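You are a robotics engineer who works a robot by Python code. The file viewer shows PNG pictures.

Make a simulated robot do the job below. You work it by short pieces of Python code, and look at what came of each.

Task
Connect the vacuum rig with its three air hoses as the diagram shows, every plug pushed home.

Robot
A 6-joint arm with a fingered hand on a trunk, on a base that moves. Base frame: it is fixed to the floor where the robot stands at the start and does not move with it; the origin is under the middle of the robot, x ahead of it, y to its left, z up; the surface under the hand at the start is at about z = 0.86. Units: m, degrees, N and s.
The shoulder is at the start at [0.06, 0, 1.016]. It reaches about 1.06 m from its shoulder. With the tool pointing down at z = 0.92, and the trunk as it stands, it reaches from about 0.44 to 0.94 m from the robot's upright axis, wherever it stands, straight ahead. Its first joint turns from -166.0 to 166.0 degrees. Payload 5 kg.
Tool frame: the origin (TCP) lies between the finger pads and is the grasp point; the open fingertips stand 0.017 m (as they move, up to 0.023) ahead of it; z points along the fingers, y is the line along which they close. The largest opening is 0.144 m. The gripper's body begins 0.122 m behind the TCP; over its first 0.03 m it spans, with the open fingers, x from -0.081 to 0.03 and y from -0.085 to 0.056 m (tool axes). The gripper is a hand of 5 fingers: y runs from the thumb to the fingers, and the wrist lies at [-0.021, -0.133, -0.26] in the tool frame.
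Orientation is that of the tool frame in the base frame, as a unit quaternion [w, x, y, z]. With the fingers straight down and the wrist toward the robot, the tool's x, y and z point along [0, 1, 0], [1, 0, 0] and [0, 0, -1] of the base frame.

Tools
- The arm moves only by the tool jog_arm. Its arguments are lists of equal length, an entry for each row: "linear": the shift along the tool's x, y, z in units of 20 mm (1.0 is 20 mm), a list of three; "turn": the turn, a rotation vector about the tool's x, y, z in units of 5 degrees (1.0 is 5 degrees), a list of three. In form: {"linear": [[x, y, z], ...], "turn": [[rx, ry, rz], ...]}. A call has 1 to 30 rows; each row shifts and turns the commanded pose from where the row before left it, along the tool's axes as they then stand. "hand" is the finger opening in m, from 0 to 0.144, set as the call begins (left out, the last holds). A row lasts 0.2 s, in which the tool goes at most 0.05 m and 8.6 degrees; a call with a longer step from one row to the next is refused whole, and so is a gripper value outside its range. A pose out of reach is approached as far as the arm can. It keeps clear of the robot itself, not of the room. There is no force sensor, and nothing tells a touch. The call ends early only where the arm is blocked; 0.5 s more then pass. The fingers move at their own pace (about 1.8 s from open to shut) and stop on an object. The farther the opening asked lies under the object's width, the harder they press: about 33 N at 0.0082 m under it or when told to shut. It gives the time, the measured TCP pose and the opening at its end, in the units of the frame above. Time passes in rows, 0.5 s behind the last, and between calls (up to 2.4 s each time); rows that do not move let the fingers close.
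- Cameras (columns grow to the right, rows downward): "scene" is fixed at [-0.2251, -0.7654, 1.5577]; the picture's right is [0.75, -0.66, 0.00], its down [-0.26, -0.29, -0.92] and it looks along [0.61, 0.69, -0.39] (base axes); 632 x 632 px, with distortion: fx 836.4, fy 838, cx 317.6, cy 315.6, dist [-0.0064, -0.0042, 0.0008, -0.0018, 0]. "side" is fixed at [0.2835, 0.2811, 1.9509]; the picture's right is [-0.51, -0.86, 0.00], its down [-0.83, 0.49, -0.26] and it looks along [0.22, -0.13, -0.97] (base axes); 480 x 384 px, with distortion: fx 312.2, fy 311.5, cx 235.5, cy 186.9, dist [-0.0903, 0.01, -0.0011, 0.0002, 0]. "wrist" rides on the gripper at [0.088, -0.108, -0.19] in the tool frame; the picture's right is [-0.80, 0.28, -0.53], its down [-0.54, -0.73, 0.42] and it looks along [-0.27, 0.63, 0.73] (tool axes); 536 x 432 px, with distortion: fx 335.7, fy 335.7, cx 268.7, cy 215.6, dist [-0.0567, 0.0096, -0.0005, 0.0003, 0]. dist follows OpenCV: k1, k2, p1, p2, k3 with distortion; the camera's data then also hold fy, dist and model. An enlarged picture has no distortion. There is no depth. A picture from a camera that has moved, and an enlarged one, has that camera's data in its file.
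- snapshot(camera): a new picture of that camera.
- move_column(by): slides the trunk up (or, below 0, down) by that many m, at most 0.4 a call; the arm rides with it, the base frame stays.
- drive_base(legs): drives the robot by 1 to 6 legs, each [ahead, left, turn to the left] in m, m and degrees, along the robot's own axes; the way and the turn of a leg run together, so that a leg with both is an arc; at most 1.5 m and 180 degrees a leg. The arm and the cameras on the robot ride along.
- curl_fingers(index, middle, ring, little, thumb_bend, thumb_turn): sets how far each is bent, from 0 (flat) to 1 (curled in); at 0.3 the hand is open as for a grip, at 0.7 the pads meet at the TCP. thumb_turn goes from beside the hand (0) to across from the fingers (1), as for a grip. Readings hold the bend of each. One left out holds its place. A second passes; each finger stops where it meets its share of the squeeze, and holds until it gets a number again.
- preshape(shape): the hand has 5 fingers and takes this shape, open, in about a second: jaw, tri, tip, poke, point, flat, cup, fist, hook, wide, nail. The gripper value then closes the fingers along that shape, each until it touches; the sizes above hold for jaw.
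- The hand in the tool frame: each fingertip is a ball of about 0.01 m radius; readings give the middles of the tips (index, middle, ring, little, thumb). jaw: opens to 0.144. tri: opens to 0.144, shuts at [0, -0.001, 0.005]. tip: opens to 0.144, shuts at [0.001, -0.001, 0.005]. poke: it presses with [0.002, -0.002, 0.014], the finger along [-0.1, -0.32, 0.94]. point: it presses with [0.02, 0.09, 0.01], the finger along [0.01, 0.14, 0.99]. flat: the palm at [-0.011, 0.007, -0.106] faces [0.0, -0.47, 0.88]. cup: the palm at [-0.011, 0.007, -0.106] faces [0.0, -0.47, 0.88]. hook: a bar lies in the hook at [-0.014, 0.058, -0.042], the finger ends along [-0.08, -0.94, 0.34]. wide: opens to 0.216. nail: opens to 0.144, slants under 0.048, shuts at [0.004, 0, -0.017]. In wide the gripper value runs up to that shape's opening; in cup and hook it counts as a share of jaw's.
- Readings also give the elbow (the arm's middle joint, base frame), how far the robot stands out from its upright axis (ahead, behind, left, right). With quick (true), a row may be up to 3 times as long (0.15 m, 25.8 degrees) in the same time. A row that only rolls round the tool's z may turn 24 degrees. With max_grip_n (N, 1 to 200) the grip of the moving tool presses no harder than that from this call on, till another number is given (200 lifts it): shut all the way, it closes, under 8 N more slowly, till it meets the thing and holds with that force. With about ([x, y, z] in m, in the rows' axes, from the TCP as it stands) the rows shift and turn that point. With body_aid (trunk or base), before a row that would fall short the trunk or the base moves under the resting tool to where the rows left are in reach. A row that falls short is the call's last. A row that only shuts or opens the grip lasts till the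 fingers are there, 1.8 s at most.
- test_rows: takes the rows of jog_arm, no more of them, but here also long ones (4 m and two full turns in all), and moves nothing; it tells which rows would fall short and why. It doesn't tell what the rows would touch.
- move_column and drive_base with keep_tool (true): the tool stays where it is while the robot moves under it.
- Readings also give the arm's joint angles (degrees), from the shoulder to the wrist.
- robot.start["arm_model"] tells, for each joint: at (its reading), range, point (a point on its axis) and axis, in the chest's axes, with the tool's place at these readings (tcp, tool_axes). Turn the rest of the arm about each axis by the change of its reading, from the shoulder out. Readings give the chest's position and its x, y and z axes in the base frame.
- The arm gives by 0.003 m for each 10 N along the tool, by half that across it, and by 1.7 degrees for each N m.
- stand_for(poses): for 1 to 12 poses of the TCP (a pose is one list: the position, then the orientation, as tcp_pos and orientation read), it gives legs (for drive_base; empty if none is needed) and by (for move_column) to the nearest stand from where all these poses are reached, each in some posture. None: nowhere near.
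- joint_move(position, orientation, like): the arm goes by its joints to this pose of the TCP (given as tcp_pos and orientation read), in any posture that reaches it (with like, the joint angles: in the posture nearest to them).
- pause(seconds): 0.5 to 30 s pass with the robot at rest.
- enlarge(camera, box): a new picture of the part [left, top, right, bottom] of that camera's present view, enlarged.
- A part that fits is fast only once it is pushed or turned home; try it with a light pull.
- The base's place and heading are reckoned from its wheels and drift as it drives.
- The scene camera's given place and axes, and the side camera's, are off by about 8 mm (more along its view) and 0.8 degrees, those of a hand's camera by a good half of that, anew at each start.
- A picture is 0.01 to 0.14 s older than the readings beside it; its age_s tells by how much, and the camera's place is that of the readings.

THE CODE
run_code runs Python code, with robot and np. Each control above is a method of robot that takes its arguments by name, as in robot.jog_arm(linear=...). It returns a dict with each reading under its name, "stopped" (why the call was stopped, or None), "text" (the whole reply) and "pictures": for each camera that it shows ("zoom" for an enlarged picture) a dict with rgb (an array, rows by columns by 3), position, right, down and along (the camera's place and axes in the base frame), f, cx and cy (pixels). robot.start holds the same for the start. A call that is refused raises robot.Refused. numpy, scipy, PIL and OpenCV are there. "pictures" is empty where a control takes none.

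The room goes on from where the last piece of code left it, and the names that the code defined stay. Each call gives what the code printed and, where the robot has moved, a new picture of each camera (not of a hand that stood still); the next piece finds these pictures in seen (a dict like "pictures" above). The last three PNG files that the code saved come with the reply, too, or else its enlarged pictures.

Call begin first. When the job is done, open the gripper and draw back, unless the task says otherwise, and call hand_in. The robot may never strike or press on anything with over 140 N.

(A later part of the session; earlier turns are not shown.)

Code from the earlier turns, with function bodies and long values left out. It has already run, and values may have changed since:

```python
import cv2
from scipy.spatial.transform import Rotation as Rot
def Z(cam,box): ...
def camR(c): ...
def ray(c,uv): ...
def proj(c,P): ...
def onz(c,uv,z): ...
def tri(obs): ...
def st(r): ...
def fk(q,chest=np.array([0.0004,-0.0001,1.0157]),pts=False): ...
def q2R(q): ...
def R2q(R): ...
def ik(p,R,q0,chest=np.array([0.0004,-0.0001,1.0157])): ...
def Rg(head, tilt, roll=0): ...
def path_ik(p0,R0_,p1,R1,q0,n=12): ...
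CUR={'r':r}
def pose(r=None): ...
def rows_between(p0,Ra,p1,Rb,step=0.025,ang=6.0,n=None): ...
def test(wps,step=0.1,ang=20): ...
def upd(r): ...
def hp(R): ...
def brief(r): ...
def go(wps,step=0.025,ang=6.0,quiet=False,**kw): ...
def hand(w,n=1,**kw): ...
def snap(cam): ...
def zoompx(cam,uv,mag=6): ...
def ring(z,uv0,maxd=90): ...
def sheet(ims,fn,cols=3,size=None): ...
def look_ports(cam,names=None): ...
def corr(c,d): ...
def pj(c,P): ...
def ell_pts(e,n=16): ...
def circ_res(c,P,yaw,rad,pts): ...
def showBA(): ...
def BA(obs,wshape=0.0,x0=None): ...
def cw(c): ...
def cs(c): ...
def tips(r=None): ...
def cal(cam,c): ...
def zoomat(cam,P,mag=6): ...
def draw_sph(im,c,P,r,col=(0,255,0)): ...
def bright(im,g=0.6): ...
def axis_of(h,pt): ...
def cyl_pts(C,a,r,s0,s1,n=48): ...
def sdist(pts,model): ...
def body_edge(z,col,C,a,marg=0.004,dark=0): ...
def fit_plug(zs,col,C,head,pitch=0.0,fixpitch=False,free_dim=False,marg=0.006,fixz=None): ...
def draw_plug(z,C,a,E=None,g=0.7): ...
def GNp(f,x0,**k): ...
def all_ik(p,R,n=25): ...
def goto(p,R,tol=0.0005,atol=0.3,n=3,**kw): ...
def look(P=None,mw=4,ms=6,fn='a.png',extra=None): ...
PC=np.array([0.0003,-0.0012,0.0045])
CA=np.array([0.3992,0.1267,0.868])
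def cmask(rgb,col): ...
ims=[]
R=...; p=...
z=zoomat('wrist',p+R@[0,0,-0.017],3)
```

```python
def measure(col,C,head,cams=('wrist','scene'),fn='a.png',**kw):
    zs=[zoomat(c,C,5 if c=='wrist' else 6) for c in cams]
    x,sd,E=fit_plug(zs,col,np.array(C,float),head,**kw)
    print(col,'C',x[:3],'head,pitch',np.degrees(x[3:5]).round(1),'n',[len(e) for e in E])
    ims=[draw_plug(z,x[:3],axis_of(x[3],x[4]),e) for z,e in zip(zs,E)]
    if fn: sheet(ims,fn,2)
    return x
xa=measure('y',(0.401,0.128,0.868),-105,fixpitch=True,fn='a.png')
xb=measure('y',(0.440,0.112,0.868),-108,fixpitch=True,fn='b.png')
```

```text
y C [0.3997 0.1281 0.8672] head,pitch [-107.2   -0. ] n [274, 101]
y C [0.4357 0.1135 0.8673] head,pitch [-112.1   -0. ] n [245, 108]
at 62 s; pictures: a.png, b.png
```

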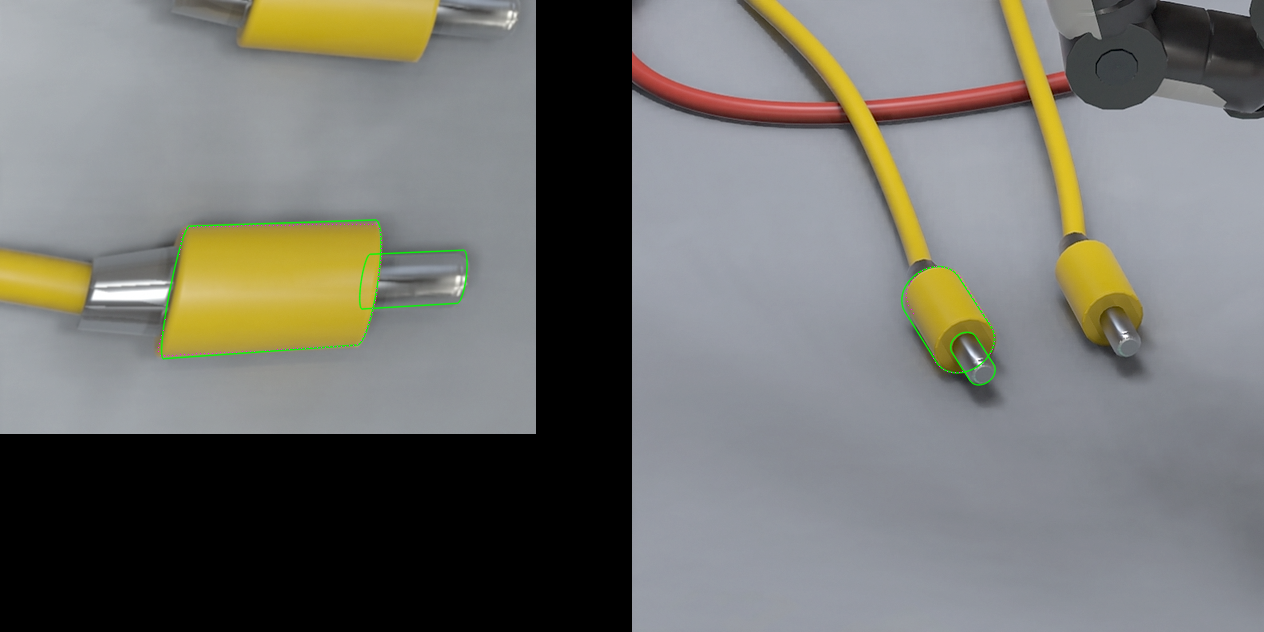

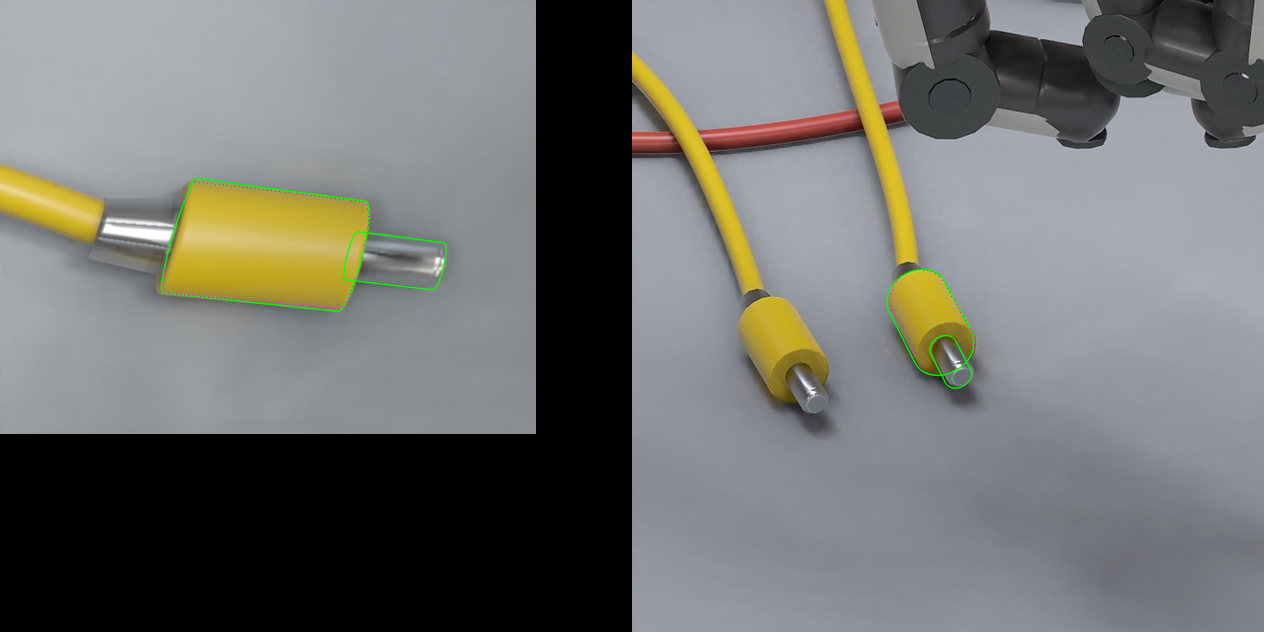

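```python
upd(robot.preshape(shape='tip'));hand(0.09,n=2)
R=Rg(70,-10);ti=np.array(CUR['r']['fingertips'][0])
G=(xa[:3]+xb[:3])/2-0.001*R[:,1];G[2]=0.8755
goto(G+[0,0,0.03]-R@ti,R,n=1,tol=0.001)
go((G-R@ti,R),step=0.008);print(tips()[[0,4]],G)
go((G+0.055*R[:,1]-R@ti,R),step=0.008)
zs=look(tips()[0],3,5)
go((G+0.05*R[:,1]+[0,0,0.04]-R@ti,R),step=0.01)
```

```text
t 65.3 p [0.4389 0.03   0.9501] h/t/r [50.16  0.06 -0.15] w 0.09 J [-21, -24, 0, 140, -58, 61, 68] chestz 1.0155 
   tips [-0.0002, 0.0548, 0.0059] [0.0001, -0.056, 0.005] [0.44, 0.93, 0.95, 0.96, 0.46, 0.99]
t 67.6 p [0.3662 0.1419 0.9119] h/t/r [69.69 -9.93  0.2 ] w 0.0905 J [-48, -20, 0, 143, -64, 70, 70] chestz 1.0155 
   err mm [0.5 0.9 0.6] deg [ 0.13  0.17 -0.31] iters 0
t 68.8 p [0.365  0.1415 0.8796] h/t/r [ 70.2  -10.08   0.22] w 0.0905 J [-48, -17, 0, 145, -65, 65, 76] chestz 1.0155 
   err mm [-0.7  0.5 -1.7] deg [-0.01  0.23  0.2 ]
[[0.4161 0.1218 0.8736]
 [0.312  0.1597 0.8749]] [0.4168 0.1211 0.8755]
t 70.7 p [0.4188 0.1208 0.8811] h/t/r [70.22 -9.8   0.02] w 0.0905 J [-38, -13, 0, 142, -66, 57, 73] chestz 1.0155 
   err mm [ 1.4 -1.4 -0.2] deg [ 0.19 -0.05  0.22]
t 72.3 p [0.4121 0.1244 0.9209] h/t/r [70.24 -9.68 -0.2 ] w 0.0905 J [-39, -17, 0, 139, -64, 64, 65] chestz 1.0154 
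   err mm [-0.6  0.5 -0.4] deg [ 0.23 -0.3   0.24]
at 72 s; pictures: scene, wrist, side, a.png
```

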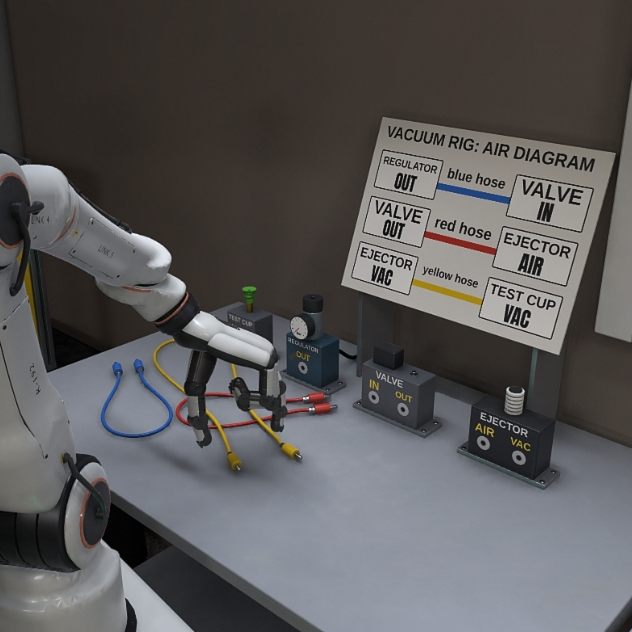

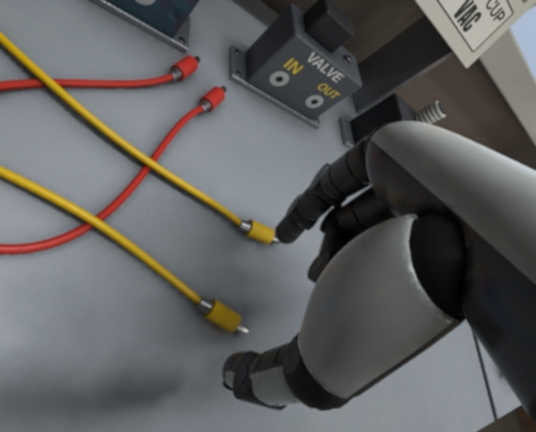

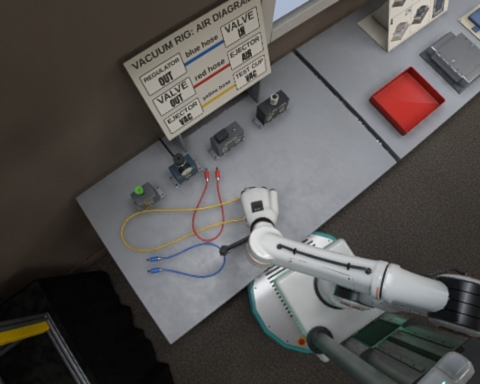

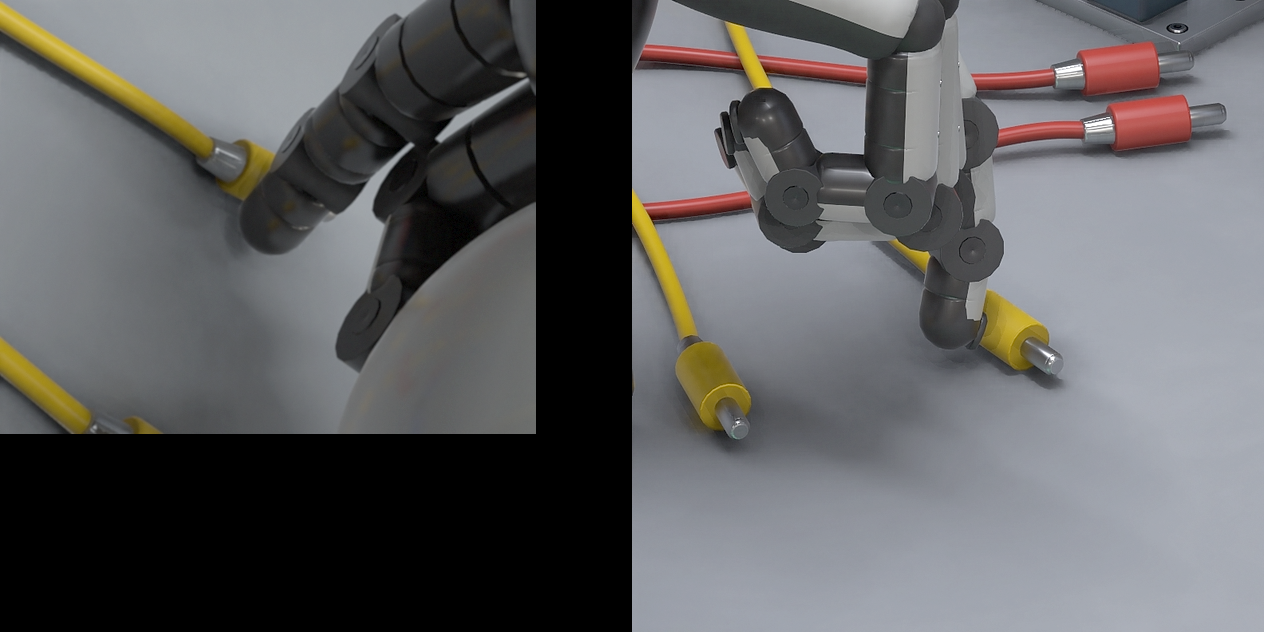

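```python
def rel(dp,step=0.005,quiet=False,**kw):
    p,R=pose();dp=np.array(dp,float);L,T=rows_between(p,R,p+dp,R,step)
    r=upd(robot.jog_arm(linear=L,turn=T,**kw));p1,R1=pose()
    if not quiet:
        brief(r);print('   moved mm',((p1-p)*1000).round(1),'asked',(dp*1000).round(1),'rot',np.degrees(Rot.from_matrix(R1@R.T).as_rotvec()).round(2),'tips_t',r['fingertips'][0],r['fingertips'][4])
    if r['stopped']:print(r['text'])
    return r
xa=measure('y',xa[:3],-107,fixpitch=True,fn=None)
NC=np.array([0.0037,-0.0005,-0.017])
CA=xa[:3].copy();CA[2]=0.873;R=Rg(np.degrees(xa[3])+180,0)
print(test([(CA+[0,0,0.03]-R@NC,R),(CA-R@NC,R)]))
upd(robot.preshape(shape='nail'));hand(0.028,n=2)
goto(CA+[0,0,0.03]-R@NC,R,n=1,tol=0.001)
goto(CA+[0,0,0.005]-R@NC,R,n=1,tol=0.0008,step=0.008)
print(tips()[[0,4]],CA)
zs=look(CA)
```

```text
y C [0.4002 0.1276 0.8672] head,pitch [-109.3   -0. ] n [192, 103]
would fall short: row 1, 2 (row 1: joint 3 at its end (1 is at the shoulder); short by 0.007 m and 2.0 degrees; the last pose is in reach with the trunk moved by -0.05 m; with body_aid the robot looks for a place from which the rows are in reach)
fingertips at the last pose, as now bent (base frame): [[0.451, 0.106, 0.852], [0.39, 0.114, 0.925], [0.378, 0.095, 0.936], [0.372, 0.08, 0.946], [0.346, 0.143, 0.854]]
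t 76.0 p [0.4116 0.1244 0.9208] h/t/r [70.15 -9.85 -0.24] w 0.0284 J [-40, -17, 0, 139, -64, 64, 65] chestz 1.0155 
   tips [0.0031, 0.0238, -0.0166] [0.0024, -0.026, -0.0174] [0.71, 0.93, 0.95, 0.96, 0.48, 1.0]
t 76.8 p [0.402  0.1248 0.8934] h/t/r [70.37 -2.09  0.21] w 0.0284 J [-36, -21, 0, 147, -61, 52, 74] chestz 1.0155 
   err mm [2.5 0.8 7.4] deg [-1.9   0.9  -0.35] iters 0
t 77.3 p [0.4024 0.1243 0.8913] h/t/r [70.21 -2.07  0.05] w 0.0284 J [-36, -21, 0, 147, -61, 51, 74] chestz 1.0155 
   err mm [ 2.9  0.3 30.3] deg [-1.93  0.74 -0.51] iters 0
[[0.427  0.119  0.9069]
 [0.3804 0.1351 0.9081]] [0.4002 0.1276 0.873 ]
at 77 s; pictures: scene, wrist, side, a.png
```

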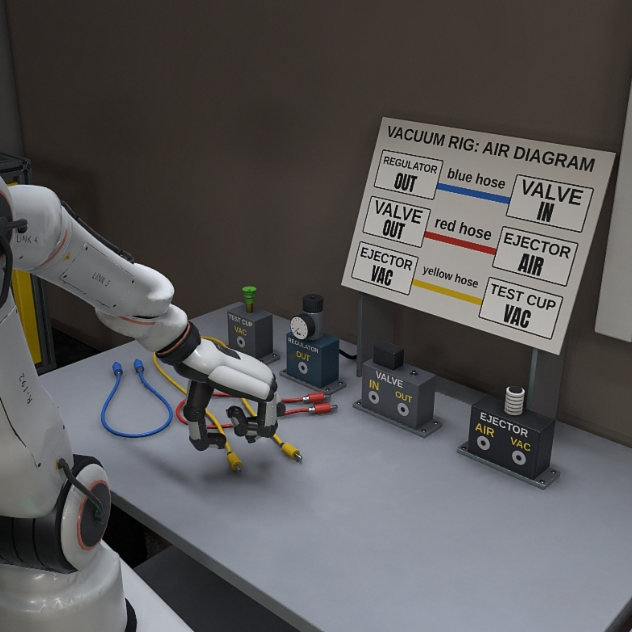

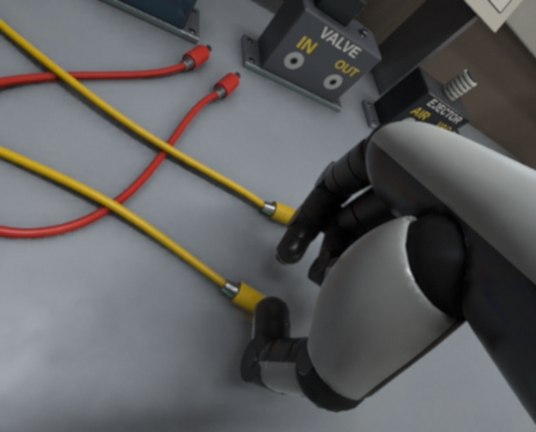

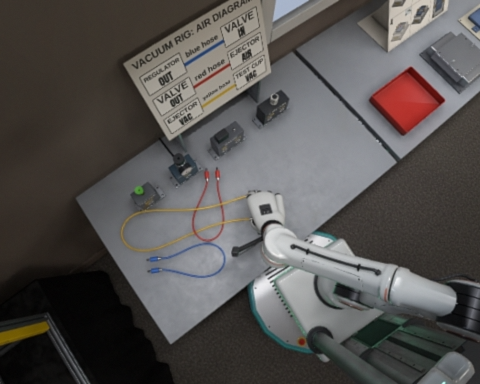

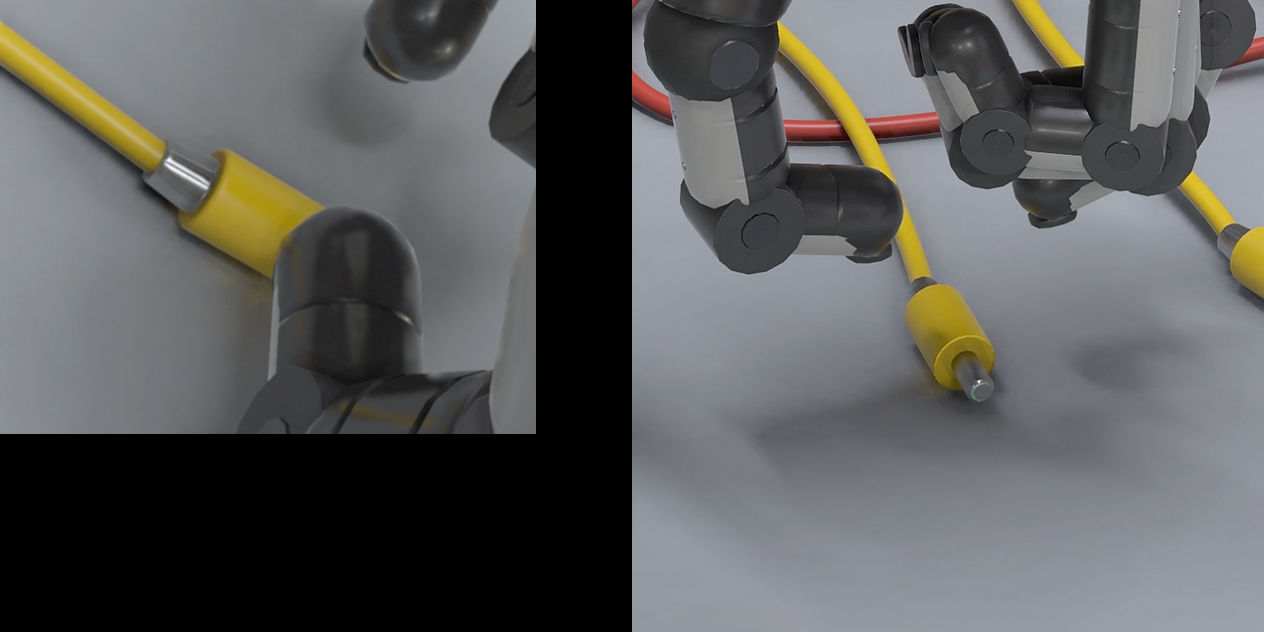

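```python
go((pose()[0]+[0.01,0,0.035],Rg(70,-3)))
r=upd(robot.move_column(by=-0.1,keep_tool=True));brief(r)
R=Rg(71,0)
t=test([(CA+[0,0,0.03]-R@NC,R),(CA-R@NC,R)]);print(t)
if t.startswith('every'):
    goto(CA+[0,0,0.03]-R@NC,R,n=1,tol=0.001)
    goto(CA+[0,0,0.005]-R@NC,R,n=1,tol=0.0008,step=0.008)
    print(tips()[[0,4]],CA)
    zs=look(CA)
```

```text
t 78.2 p [0.4111 0.1229 0.9262] h/t/r [70.2  -2.95  0.39] w 0.0284 J [-35, -23, 0, 142, -58, 56, 65] chestz 1.0154 
   err mm [-1.3 -1.4 -0.1] deg [0.18 0.35 0.2 ]
t 80.4 p [0.4113 0.1231 0.9266] h/t/r [70.36 -2.85  0.33] w 0.0284 J [-35, -28, 0, 132, -56, 71, 48] chestz 0.9175 
would fall short: row 1 (row 1: the arm would meet the robot's body; short by 0.01 m and 1.0 degrees; another posture of the arm reaches the last pose; with body_aid the robot looks for a place from which the rows are in reach)
fingertips at the last pose, as now bent (base frame): [[0.425, 0.119, 0.872], [0.392, 0.115, 0.923], [0.38, 0.095, 0.934], [0.372, 0.08, 0.943], [0.378, 0.136, 0.873]]
at 80 s; pictures: scene, wrist, side
```

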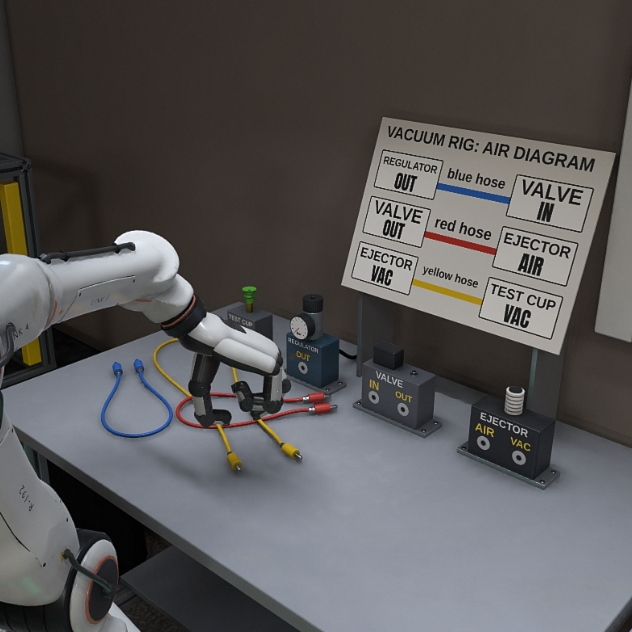

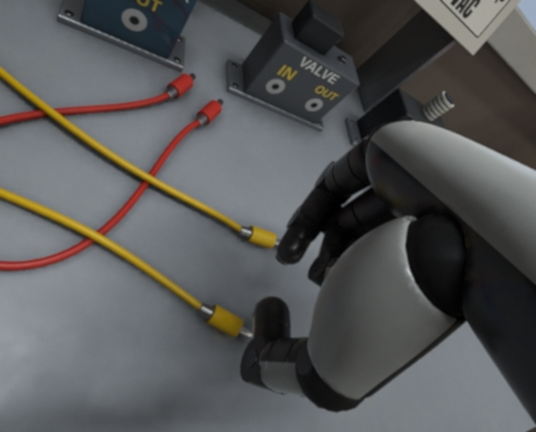

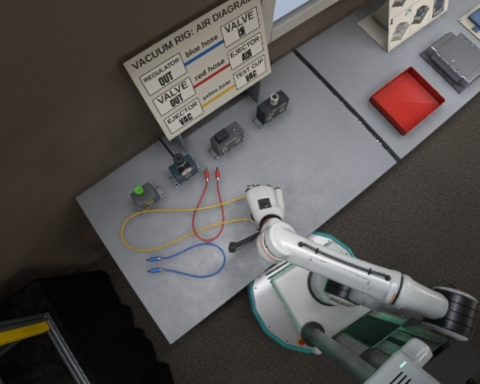

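```python
for tl in (-4,-8):
  for tf in (0,-4,-8):
    Ra=Rg(71,tl);Rb=Rg(71,tf)
    print(tl,tf,test([(CA+[0,0,0.03]-Ra@NC,Ra),(CA-Rb@NC,Rb)],step=0.01).split('\n')[0])
```

```text
-4 0 every row is in reach
-4 -4 every row is in reach
-4 -8 every row is in reach
-8 0 every row is in reach
-8 -4 every row is in reach
-8 -8 every row is in reach
at 80 s; pictures: scene, wrist, side
```

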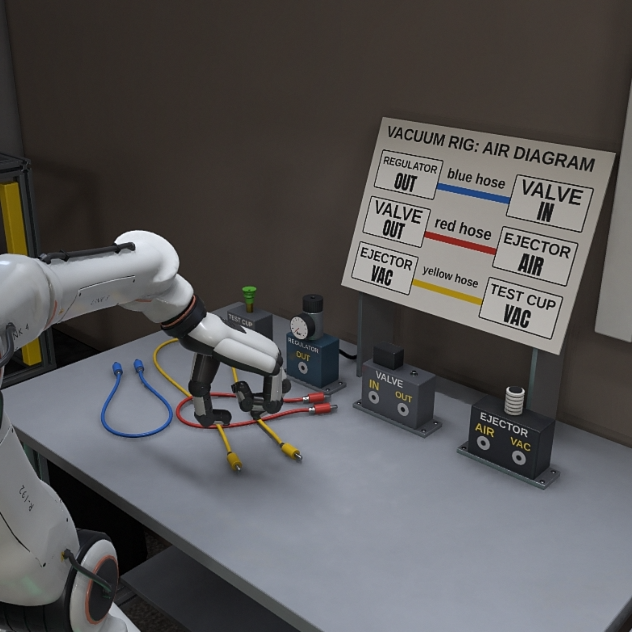

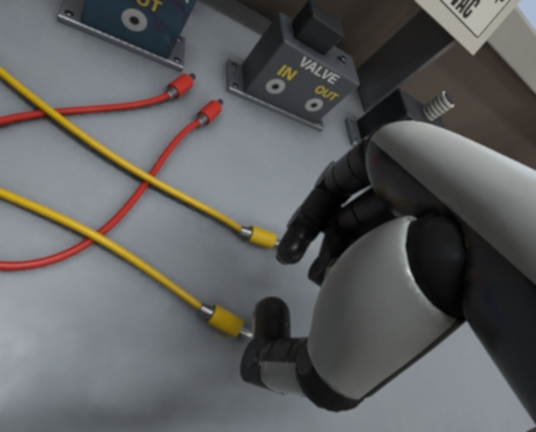

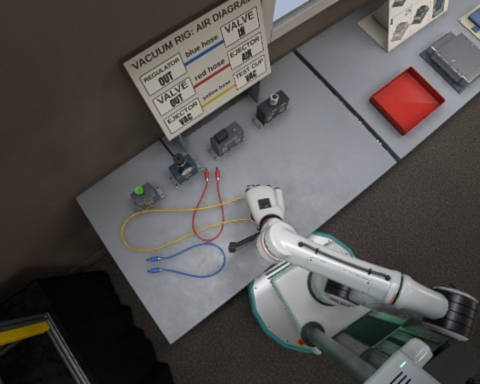

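```python
R=Rg(71,-8)
goto(CA+[0,0,0.03]-R@NC,R,n=1,tol=0.001)
goto(CA+[0,0,0.005]-R@NC,R,n=1,tol=0.0008,step=0.008)
print(tips()[[0,4]],CA)
for k in range(3):
    rel([0,0,-0.002]);print(tips()[[0,4],2])
zs=look(CA)
```

```text
t 81.8 p [0.3994 0.1222 0.8855] h/t/r [71.38 -7.85  0.27] w 0.0284 J [-39, -25, 0, 136, -60, 72, 53] chestz 0.9174 
   err mm [ 0.7  0.4 -1.2] deg [0.23 0.21 0.38] iters 0
t 83.4 p [0.3992 0.121  0.8619] h/t/r [71.21 -7.94  0.33] w 0.0284 J [-39, -24, 0, 138, -60, 68, 57] chestz 0.9174 
   err mm [ 0.5 -0.8  0.2] deg [0.16 0.29 0.21] iters 0
[[0.4244 0.1176 0.8769]
 [0.3776 0.133  0.8785]] [0.4002 0.1276 0.873 ]
t 84.1 p [0.3986 0.1227 0.8599] h/t/r [71.21 -7.94  0.33] w 0.0284 J [-39, -24, 0, 138, -60, 68, 57] chestz 0.9174 
   moved mm [-0.6  1.7 -2. ] asked [ 0.  0. -2.] rot [0. 0. 0.] tips_t [0.0028, 0.0249, -0.0157] [0.0021, -0.0244, -0.0169]
[0.8749 0.8765]
t 84.6 p [0.3975 0.1217 0.8571] h/t/r [71.21 -7.94  0.33] w 0.0284 J [-39, -24, 0, 139, -61, 68, 58] chestz 0.9174 
   moved mm [-1.1 -1.  -2.8] asked [ 0.  0. -2.] rot [0. 0. 0.] tips_t [0.0028, 0.0249, -0.0157] [0.0021, -0.0244, -0.0169]
[0.8721 0.8737]
t 85.1 p [0.3978 0.1211 0.8563] h/t/r [71.21 -7.94  0.33] w 0.0287 J [-39, -24, 0, 139, -61, 67, 58] chestz 0.9175 
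   moved mm [ 0.3 -0.6 -0.8] asked [ 0.  0. -2.] rot [0. 0. 0.] tips_t [0.0024, 0.0232, -0.0162] [0.0021, -0.0244, -0.0169]
[0.8719 0.8729]
at 85 s; pictures: scene, wrist, side, a.png
```

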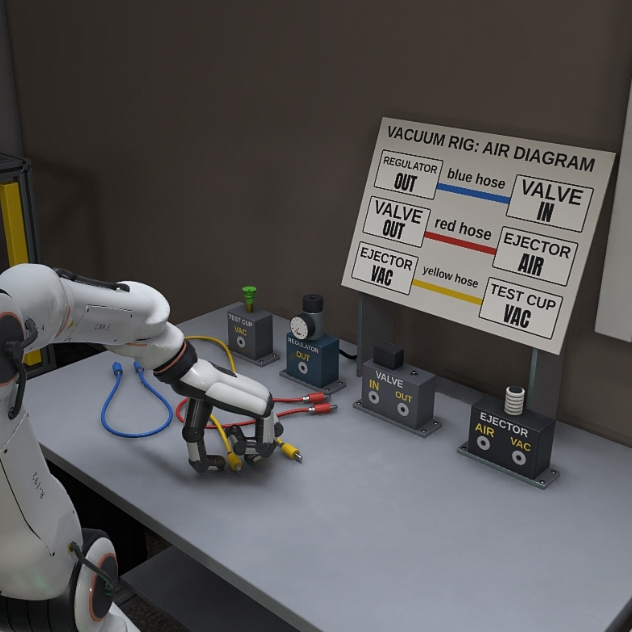

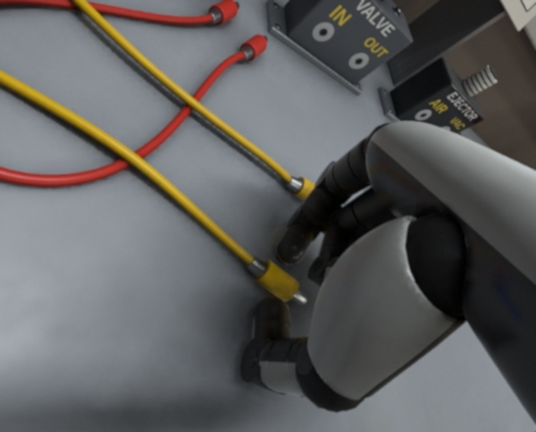

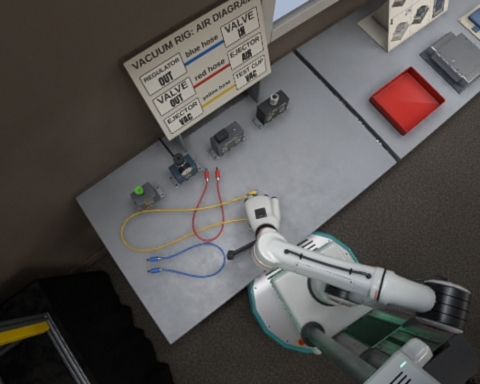

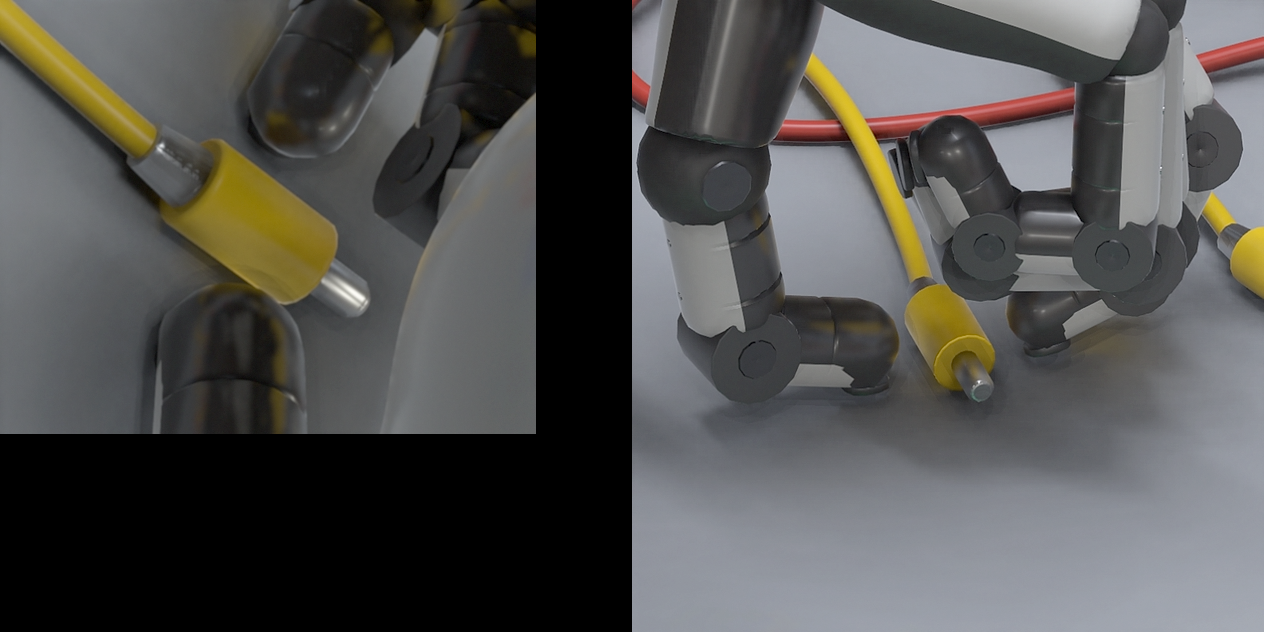

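```python
hand(0.0,n=1,max_grip_n=5)
hand(0.0,n=5)
print(tips()[[0,4]])
zs=look(CA,fn='a.png')
rel([0,0,0.024],step=0.008)
zs=look(CA+[0,0,0.02],fn='b.png')
```

```text
t 86.4 p [0.3976 0.1219 0.8562] h/t/r [71.12 -7.95  0.32] w 0.0124 J [-39, -24, 0, 139, -61, 67, 58] chestz 0.9174 
   tips [0.0035, 0.014, -0.0172] [0.003, -0.019, -0.018] [0.74, 0.94, 0.96, 0.97, 0.51, 1.0]
t 87.6 p [0.3978 0.1221 0.8567] h/t/r [71.21 -7.94  0.33] w 0.0102 J [-39, -24, 0, 139, -61, 67, 58] chestz 0.9174 
   tips [0.0044, 0.0137, -0.0161] [0.0025, -0.0179, -0.0172] [0.74, 1.0, 1.0, 1.0, 0.51, 1.0]
[[0.413  0.1239 0.872 ]
 [0.3825 0.1324 0.8735]]
t 89.0 p [0.3985 0.1216 0.8783] h/t/r [71.36 -7.97  0.5 ] w 0.0002 J [-39, -25, 0, 136, -60, 71, 54] chestz 0.9174 
   moved mm [ 0.7 -0.5 21.6] asked [ 0.  0. 24.] rot [0.03 0.17 0.15] tips_t [0.005, 0.0079, -0.0161] [0.0028, -0.0109, -0.018]
at 89 s; pictures: scene, wrist, side, a.png, b.png
```

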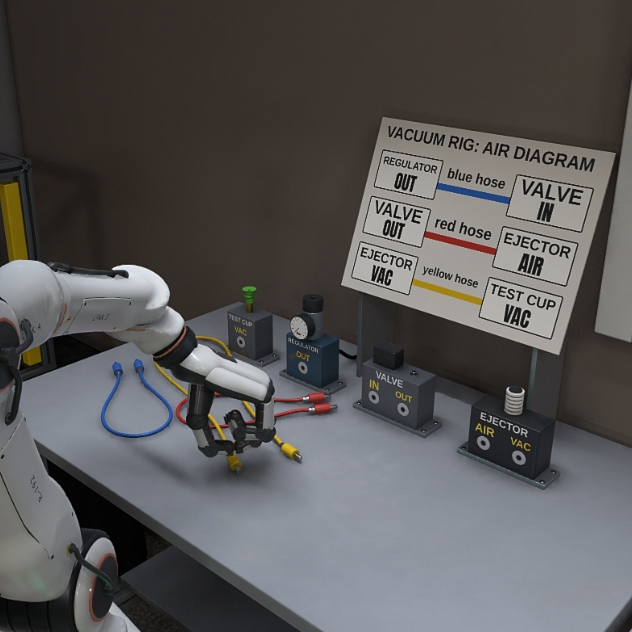

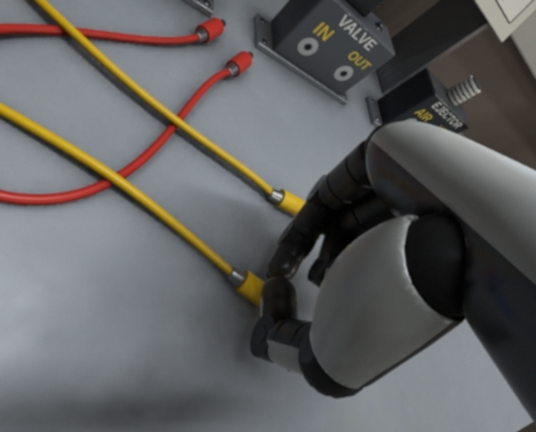

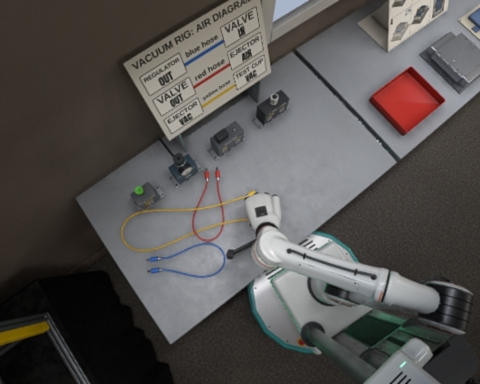

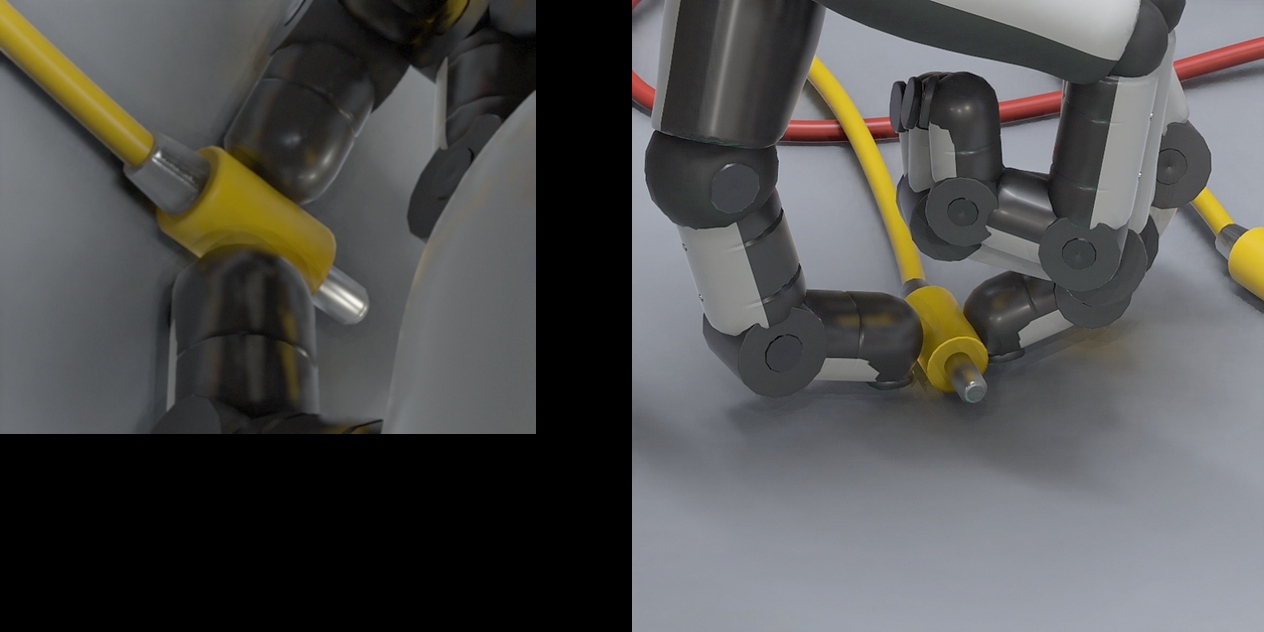

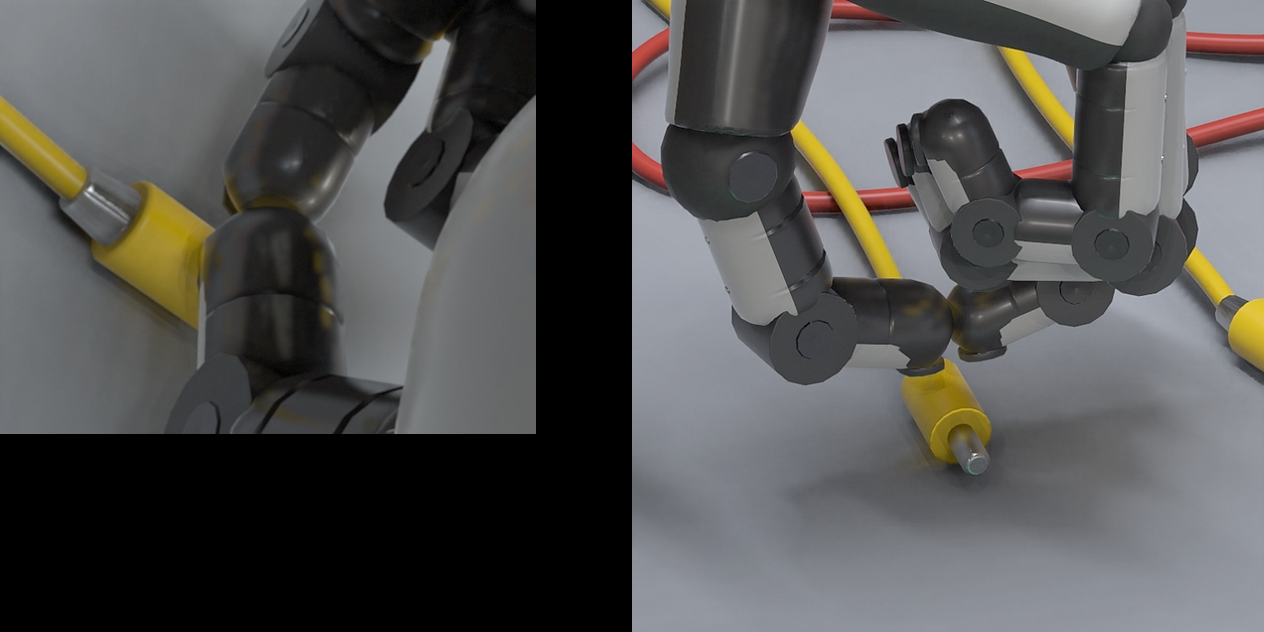

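```python
hand(0.028,n=2)
xa=measure('y',(0.3995,0.128,0.868),-108,fixpitch=True,fn=None)
CA=xa[:3].copy();CA[2]=0.873;R=Rg(np.degrees(xa[3])+180,0)
goto(CA+[0,0,0.005]-R@NC,R,n=2,tol=0.0008,step=0.008)
rel([0,0,-0.008],step=0.002);print(tips()[[0,4]])
def crop(z,P,h=130):
    u=pj(z,P)[0].astype(int);im=np.pad(bright(z['rgb'],0.6),((h,h),(h,h),(0,0)))
    return cv2.resize(im[u[1]:u[1]+2*h,u[0]:u[0]+2*h],None,fx=1.6,fy=1.6,interpolation=cv2.INTER_CUBIC)
ims=[crop(zoomat('scene',CA),CA)]
hand(0.0,n=1,max_grip_n=3)
ims.append(crop(zoomat('scene',CA),CA))
for k in range(4):
    rel([0,0,0.002]);print(tips()[[0,4],2])
    ims.append(crop(zoomat('scene',CA),CA))
sheet(ims,'a.png',3)
```

```text
t 90.4 p [0.3985 0.1217 0.8784] h/t/r [71.21 -7.94  0.33] w 0.0249 J [-39, -25, 0, 136, -60, 71, 54] chestz 0.9174 
   tips [0.0031, 0.0242, -0.0157] [0.003, -0.0259, -0.0182] [0.71, 0.93, 0.95, 0.96, 0.48, 1.0]
y C [0.3984 0.1274 0.8675] head,pitch [-109.2    0. ] n [164, 104]
t 92.4 p [0.3983 0.1229 0.8614] h/t/r [70.94  0.09 -0.07] w 0.0249 J [-36, -30, 0, 142, -55, 60, 60] chestz 0.9174 
   err mm [ 0.7 -0.9  0.4] deg [ 0.07 -0.09  0.13] iters 1
t 93.5 p [0.3991 0.125  0.8534] h/t/r [70.94  0.03 -0.16] w 0.0254 J [-36, -29, 0, 143, -56, 59, 61] chestz 0.9175 
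   moved mm [ 0.8  2.1 -8. ] asked [ 0.  0. -8.] rot [-0.09 -0.07 -0.  ] tips_t [0.0031, 0.0242, -0.0157] [0.003, -0.0252, -0.0182]
[[0.4229 0.12   0.8692]
 [0.3762 0.1361 0.8715]]
t 94.8 p [0.3984 0.1252 0.8548] h/t/r [70.94  0.09 -0.07] w 0.0133 J [-36, -29, 0, 143, -56, 59, 61] chestz 0.9174 
   tips [0.0039, 0.0161, -0.0172] [0.0025, -0.0188, -0.018] [0.74, 0.95, 0.97, 0.98, 0.52, 1.0]
t 95.5 p [0.397  0.1246 0.8543] h/t/r [70.94  0.03 -0.16] w 0.0119 J [-36, -29, 0, 143, -56, 59, 61] chestz 0.9174 
   moved mm [-1.4 -0.6 -0.5] asked [0. 0. 2.] rot [-0.09 -0.07 -0.  ] tips_t [0.0043, 0.0152, -0.0158] [0.0025, -0.0188, -0.018]
[0.8701 0.8722]
t 96.0 p [0.3987 0.1235 0.8561] h/t/r [70.94  0.09 -0.07] w 0.0118 J [-36, -29, 0, 143, -56, 59, 61] chestz 0.9174 
   moved mm [ 1.7 -1.1  1.8] asked [0. 0. 2.] rot [0.09 0.07 0.  ] tips_t [0.0043, 0.0152, -0.0158] [0.0025, -0.0188, -0.018]
[0.8719 0.8741]
t 96.5 p [0.3983 0.1245 0.8593] h/t/r [70.94  0.03 -0.16] w 0.0118 J [-36, -30, 0, 143, -56, 59, 60] chestz 0.9174 
   moved mm [-0.4  1.   3.2] asked [0. 0. 2.] rot [-0.09 -0.07 -0.  ] tips_t [0.0043, 0.0152, -0.0158] [0.0025, -0.0188, -0.018]
[0.8751 0.8772]
t 97.2 p [0.3992 0.1247 0.8619] h/t/r [70.94  0.09 -0.07] w 0.0118 J [-36, -30, 0, 142, -55, 60, 60] chestz 0.9174 
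   moved mm [0.9 0.2 2.6] asked [0. 0. 2.] rot [0.09 0.07 0.  ] tips_t [0.0043, 0.0152, -0.0158] [0.0025, -0.0188, -0.018]
[0.8777 0.8799]
at 97 s; pictures: scene, wrist, side, a.png
```

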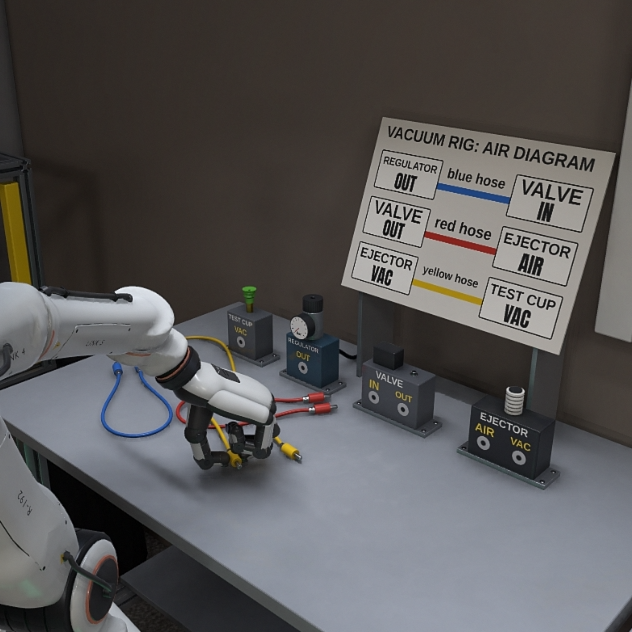

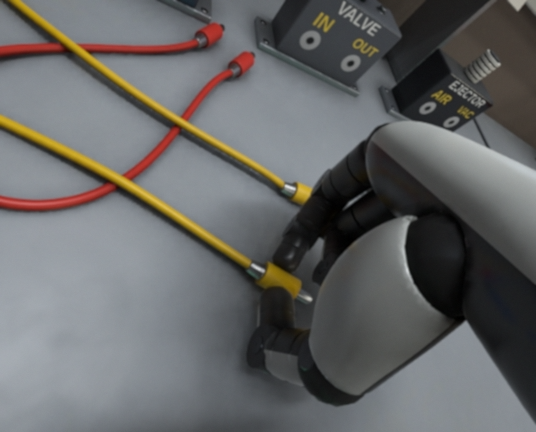

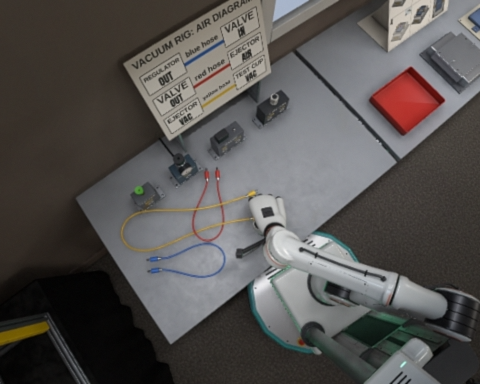

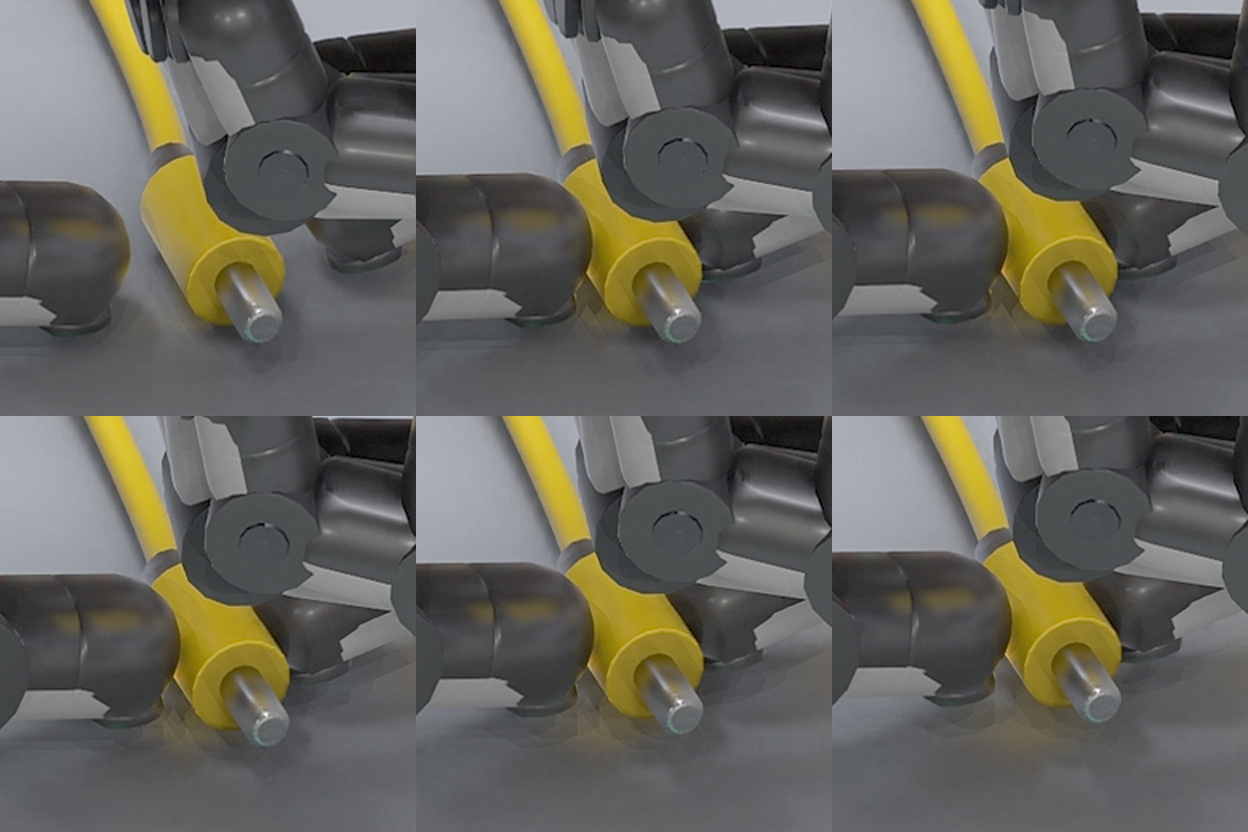

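```python
def inhand(col,sign=1,cams=('wrist','scene'),fn='a.png',guess=None,quiet=False):
    p,R=pose()
    if guess is None: ct=NC+[0,0,0.003];at=np.array([sign,0,0.])
    else: ct,at=guess
    C=p+R@ct;a=R@at
    zs=[zoomat(c,C,6) for c in cams]
    x,sd,E=fit_plug(zs,col,C,np.degrees(np.arctan2(a[1],a[0])),np.degrees(np.arcsin(a[2])))
    a=axis_of(x[3],x[4]);ct=R.T@(x[:3]-p);at=R.T@a
    if not quiet: print('in hand C_t mm',(ct*1000).round(1),'a_t',at.round(3),'world',x[:3],np.degrees(x[3:5]).round(1),'n',[len(e) for e in E])
    if fn: sheet([draw_plug(z,x[:3],a,e) for z,e in zip(zs,E)],fn,2)
    return ct,at
p,R=pose()
go((p+[0.015,-0.02,0.012],Rg(73,-2)),step=0.004)
g=inhand('y',-1,fn='a.png')
upd(robot.pause(seconds=5));brief(CUR['r'])
g=inhand('y',-1,fn='b.png',guess=g)
```

```text
t 98.9 p [0.4132 0.1063 0.8718] h/t/r [72.5  -2.2  -0.09] w 0.0109 J [-31, -29, 0, 140, -53, 58, 52] chestz 0.9174 
   err mm [-1.   1.6 -2.1] deg [-0.22 -0.03 -0.5 ]
in hand C_t mm [  1.9   0.4 -12.9] a_t [-1.     0.028  0.005] world [0.4143 0.1085 0.8846] [-105.9    1.9] n [102, 82]
t 103.9 p [0.4131 0.1063 0.872 ] h/t/r [72.5  -2.2  -0.09] w 0.0111 J [-31, -29, 0, 140, -54, 58, 52] chestz 0.9174 
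in hand C_t mm [  2.2   0.3 -12.8] a_t [-1.     0.03   0.009] world [0.4142 0.1087 0.8847] [-105.8    1.7] n [101, 84]
at 104 s; pictures: scene, wrist, side, a.png, b.png
```

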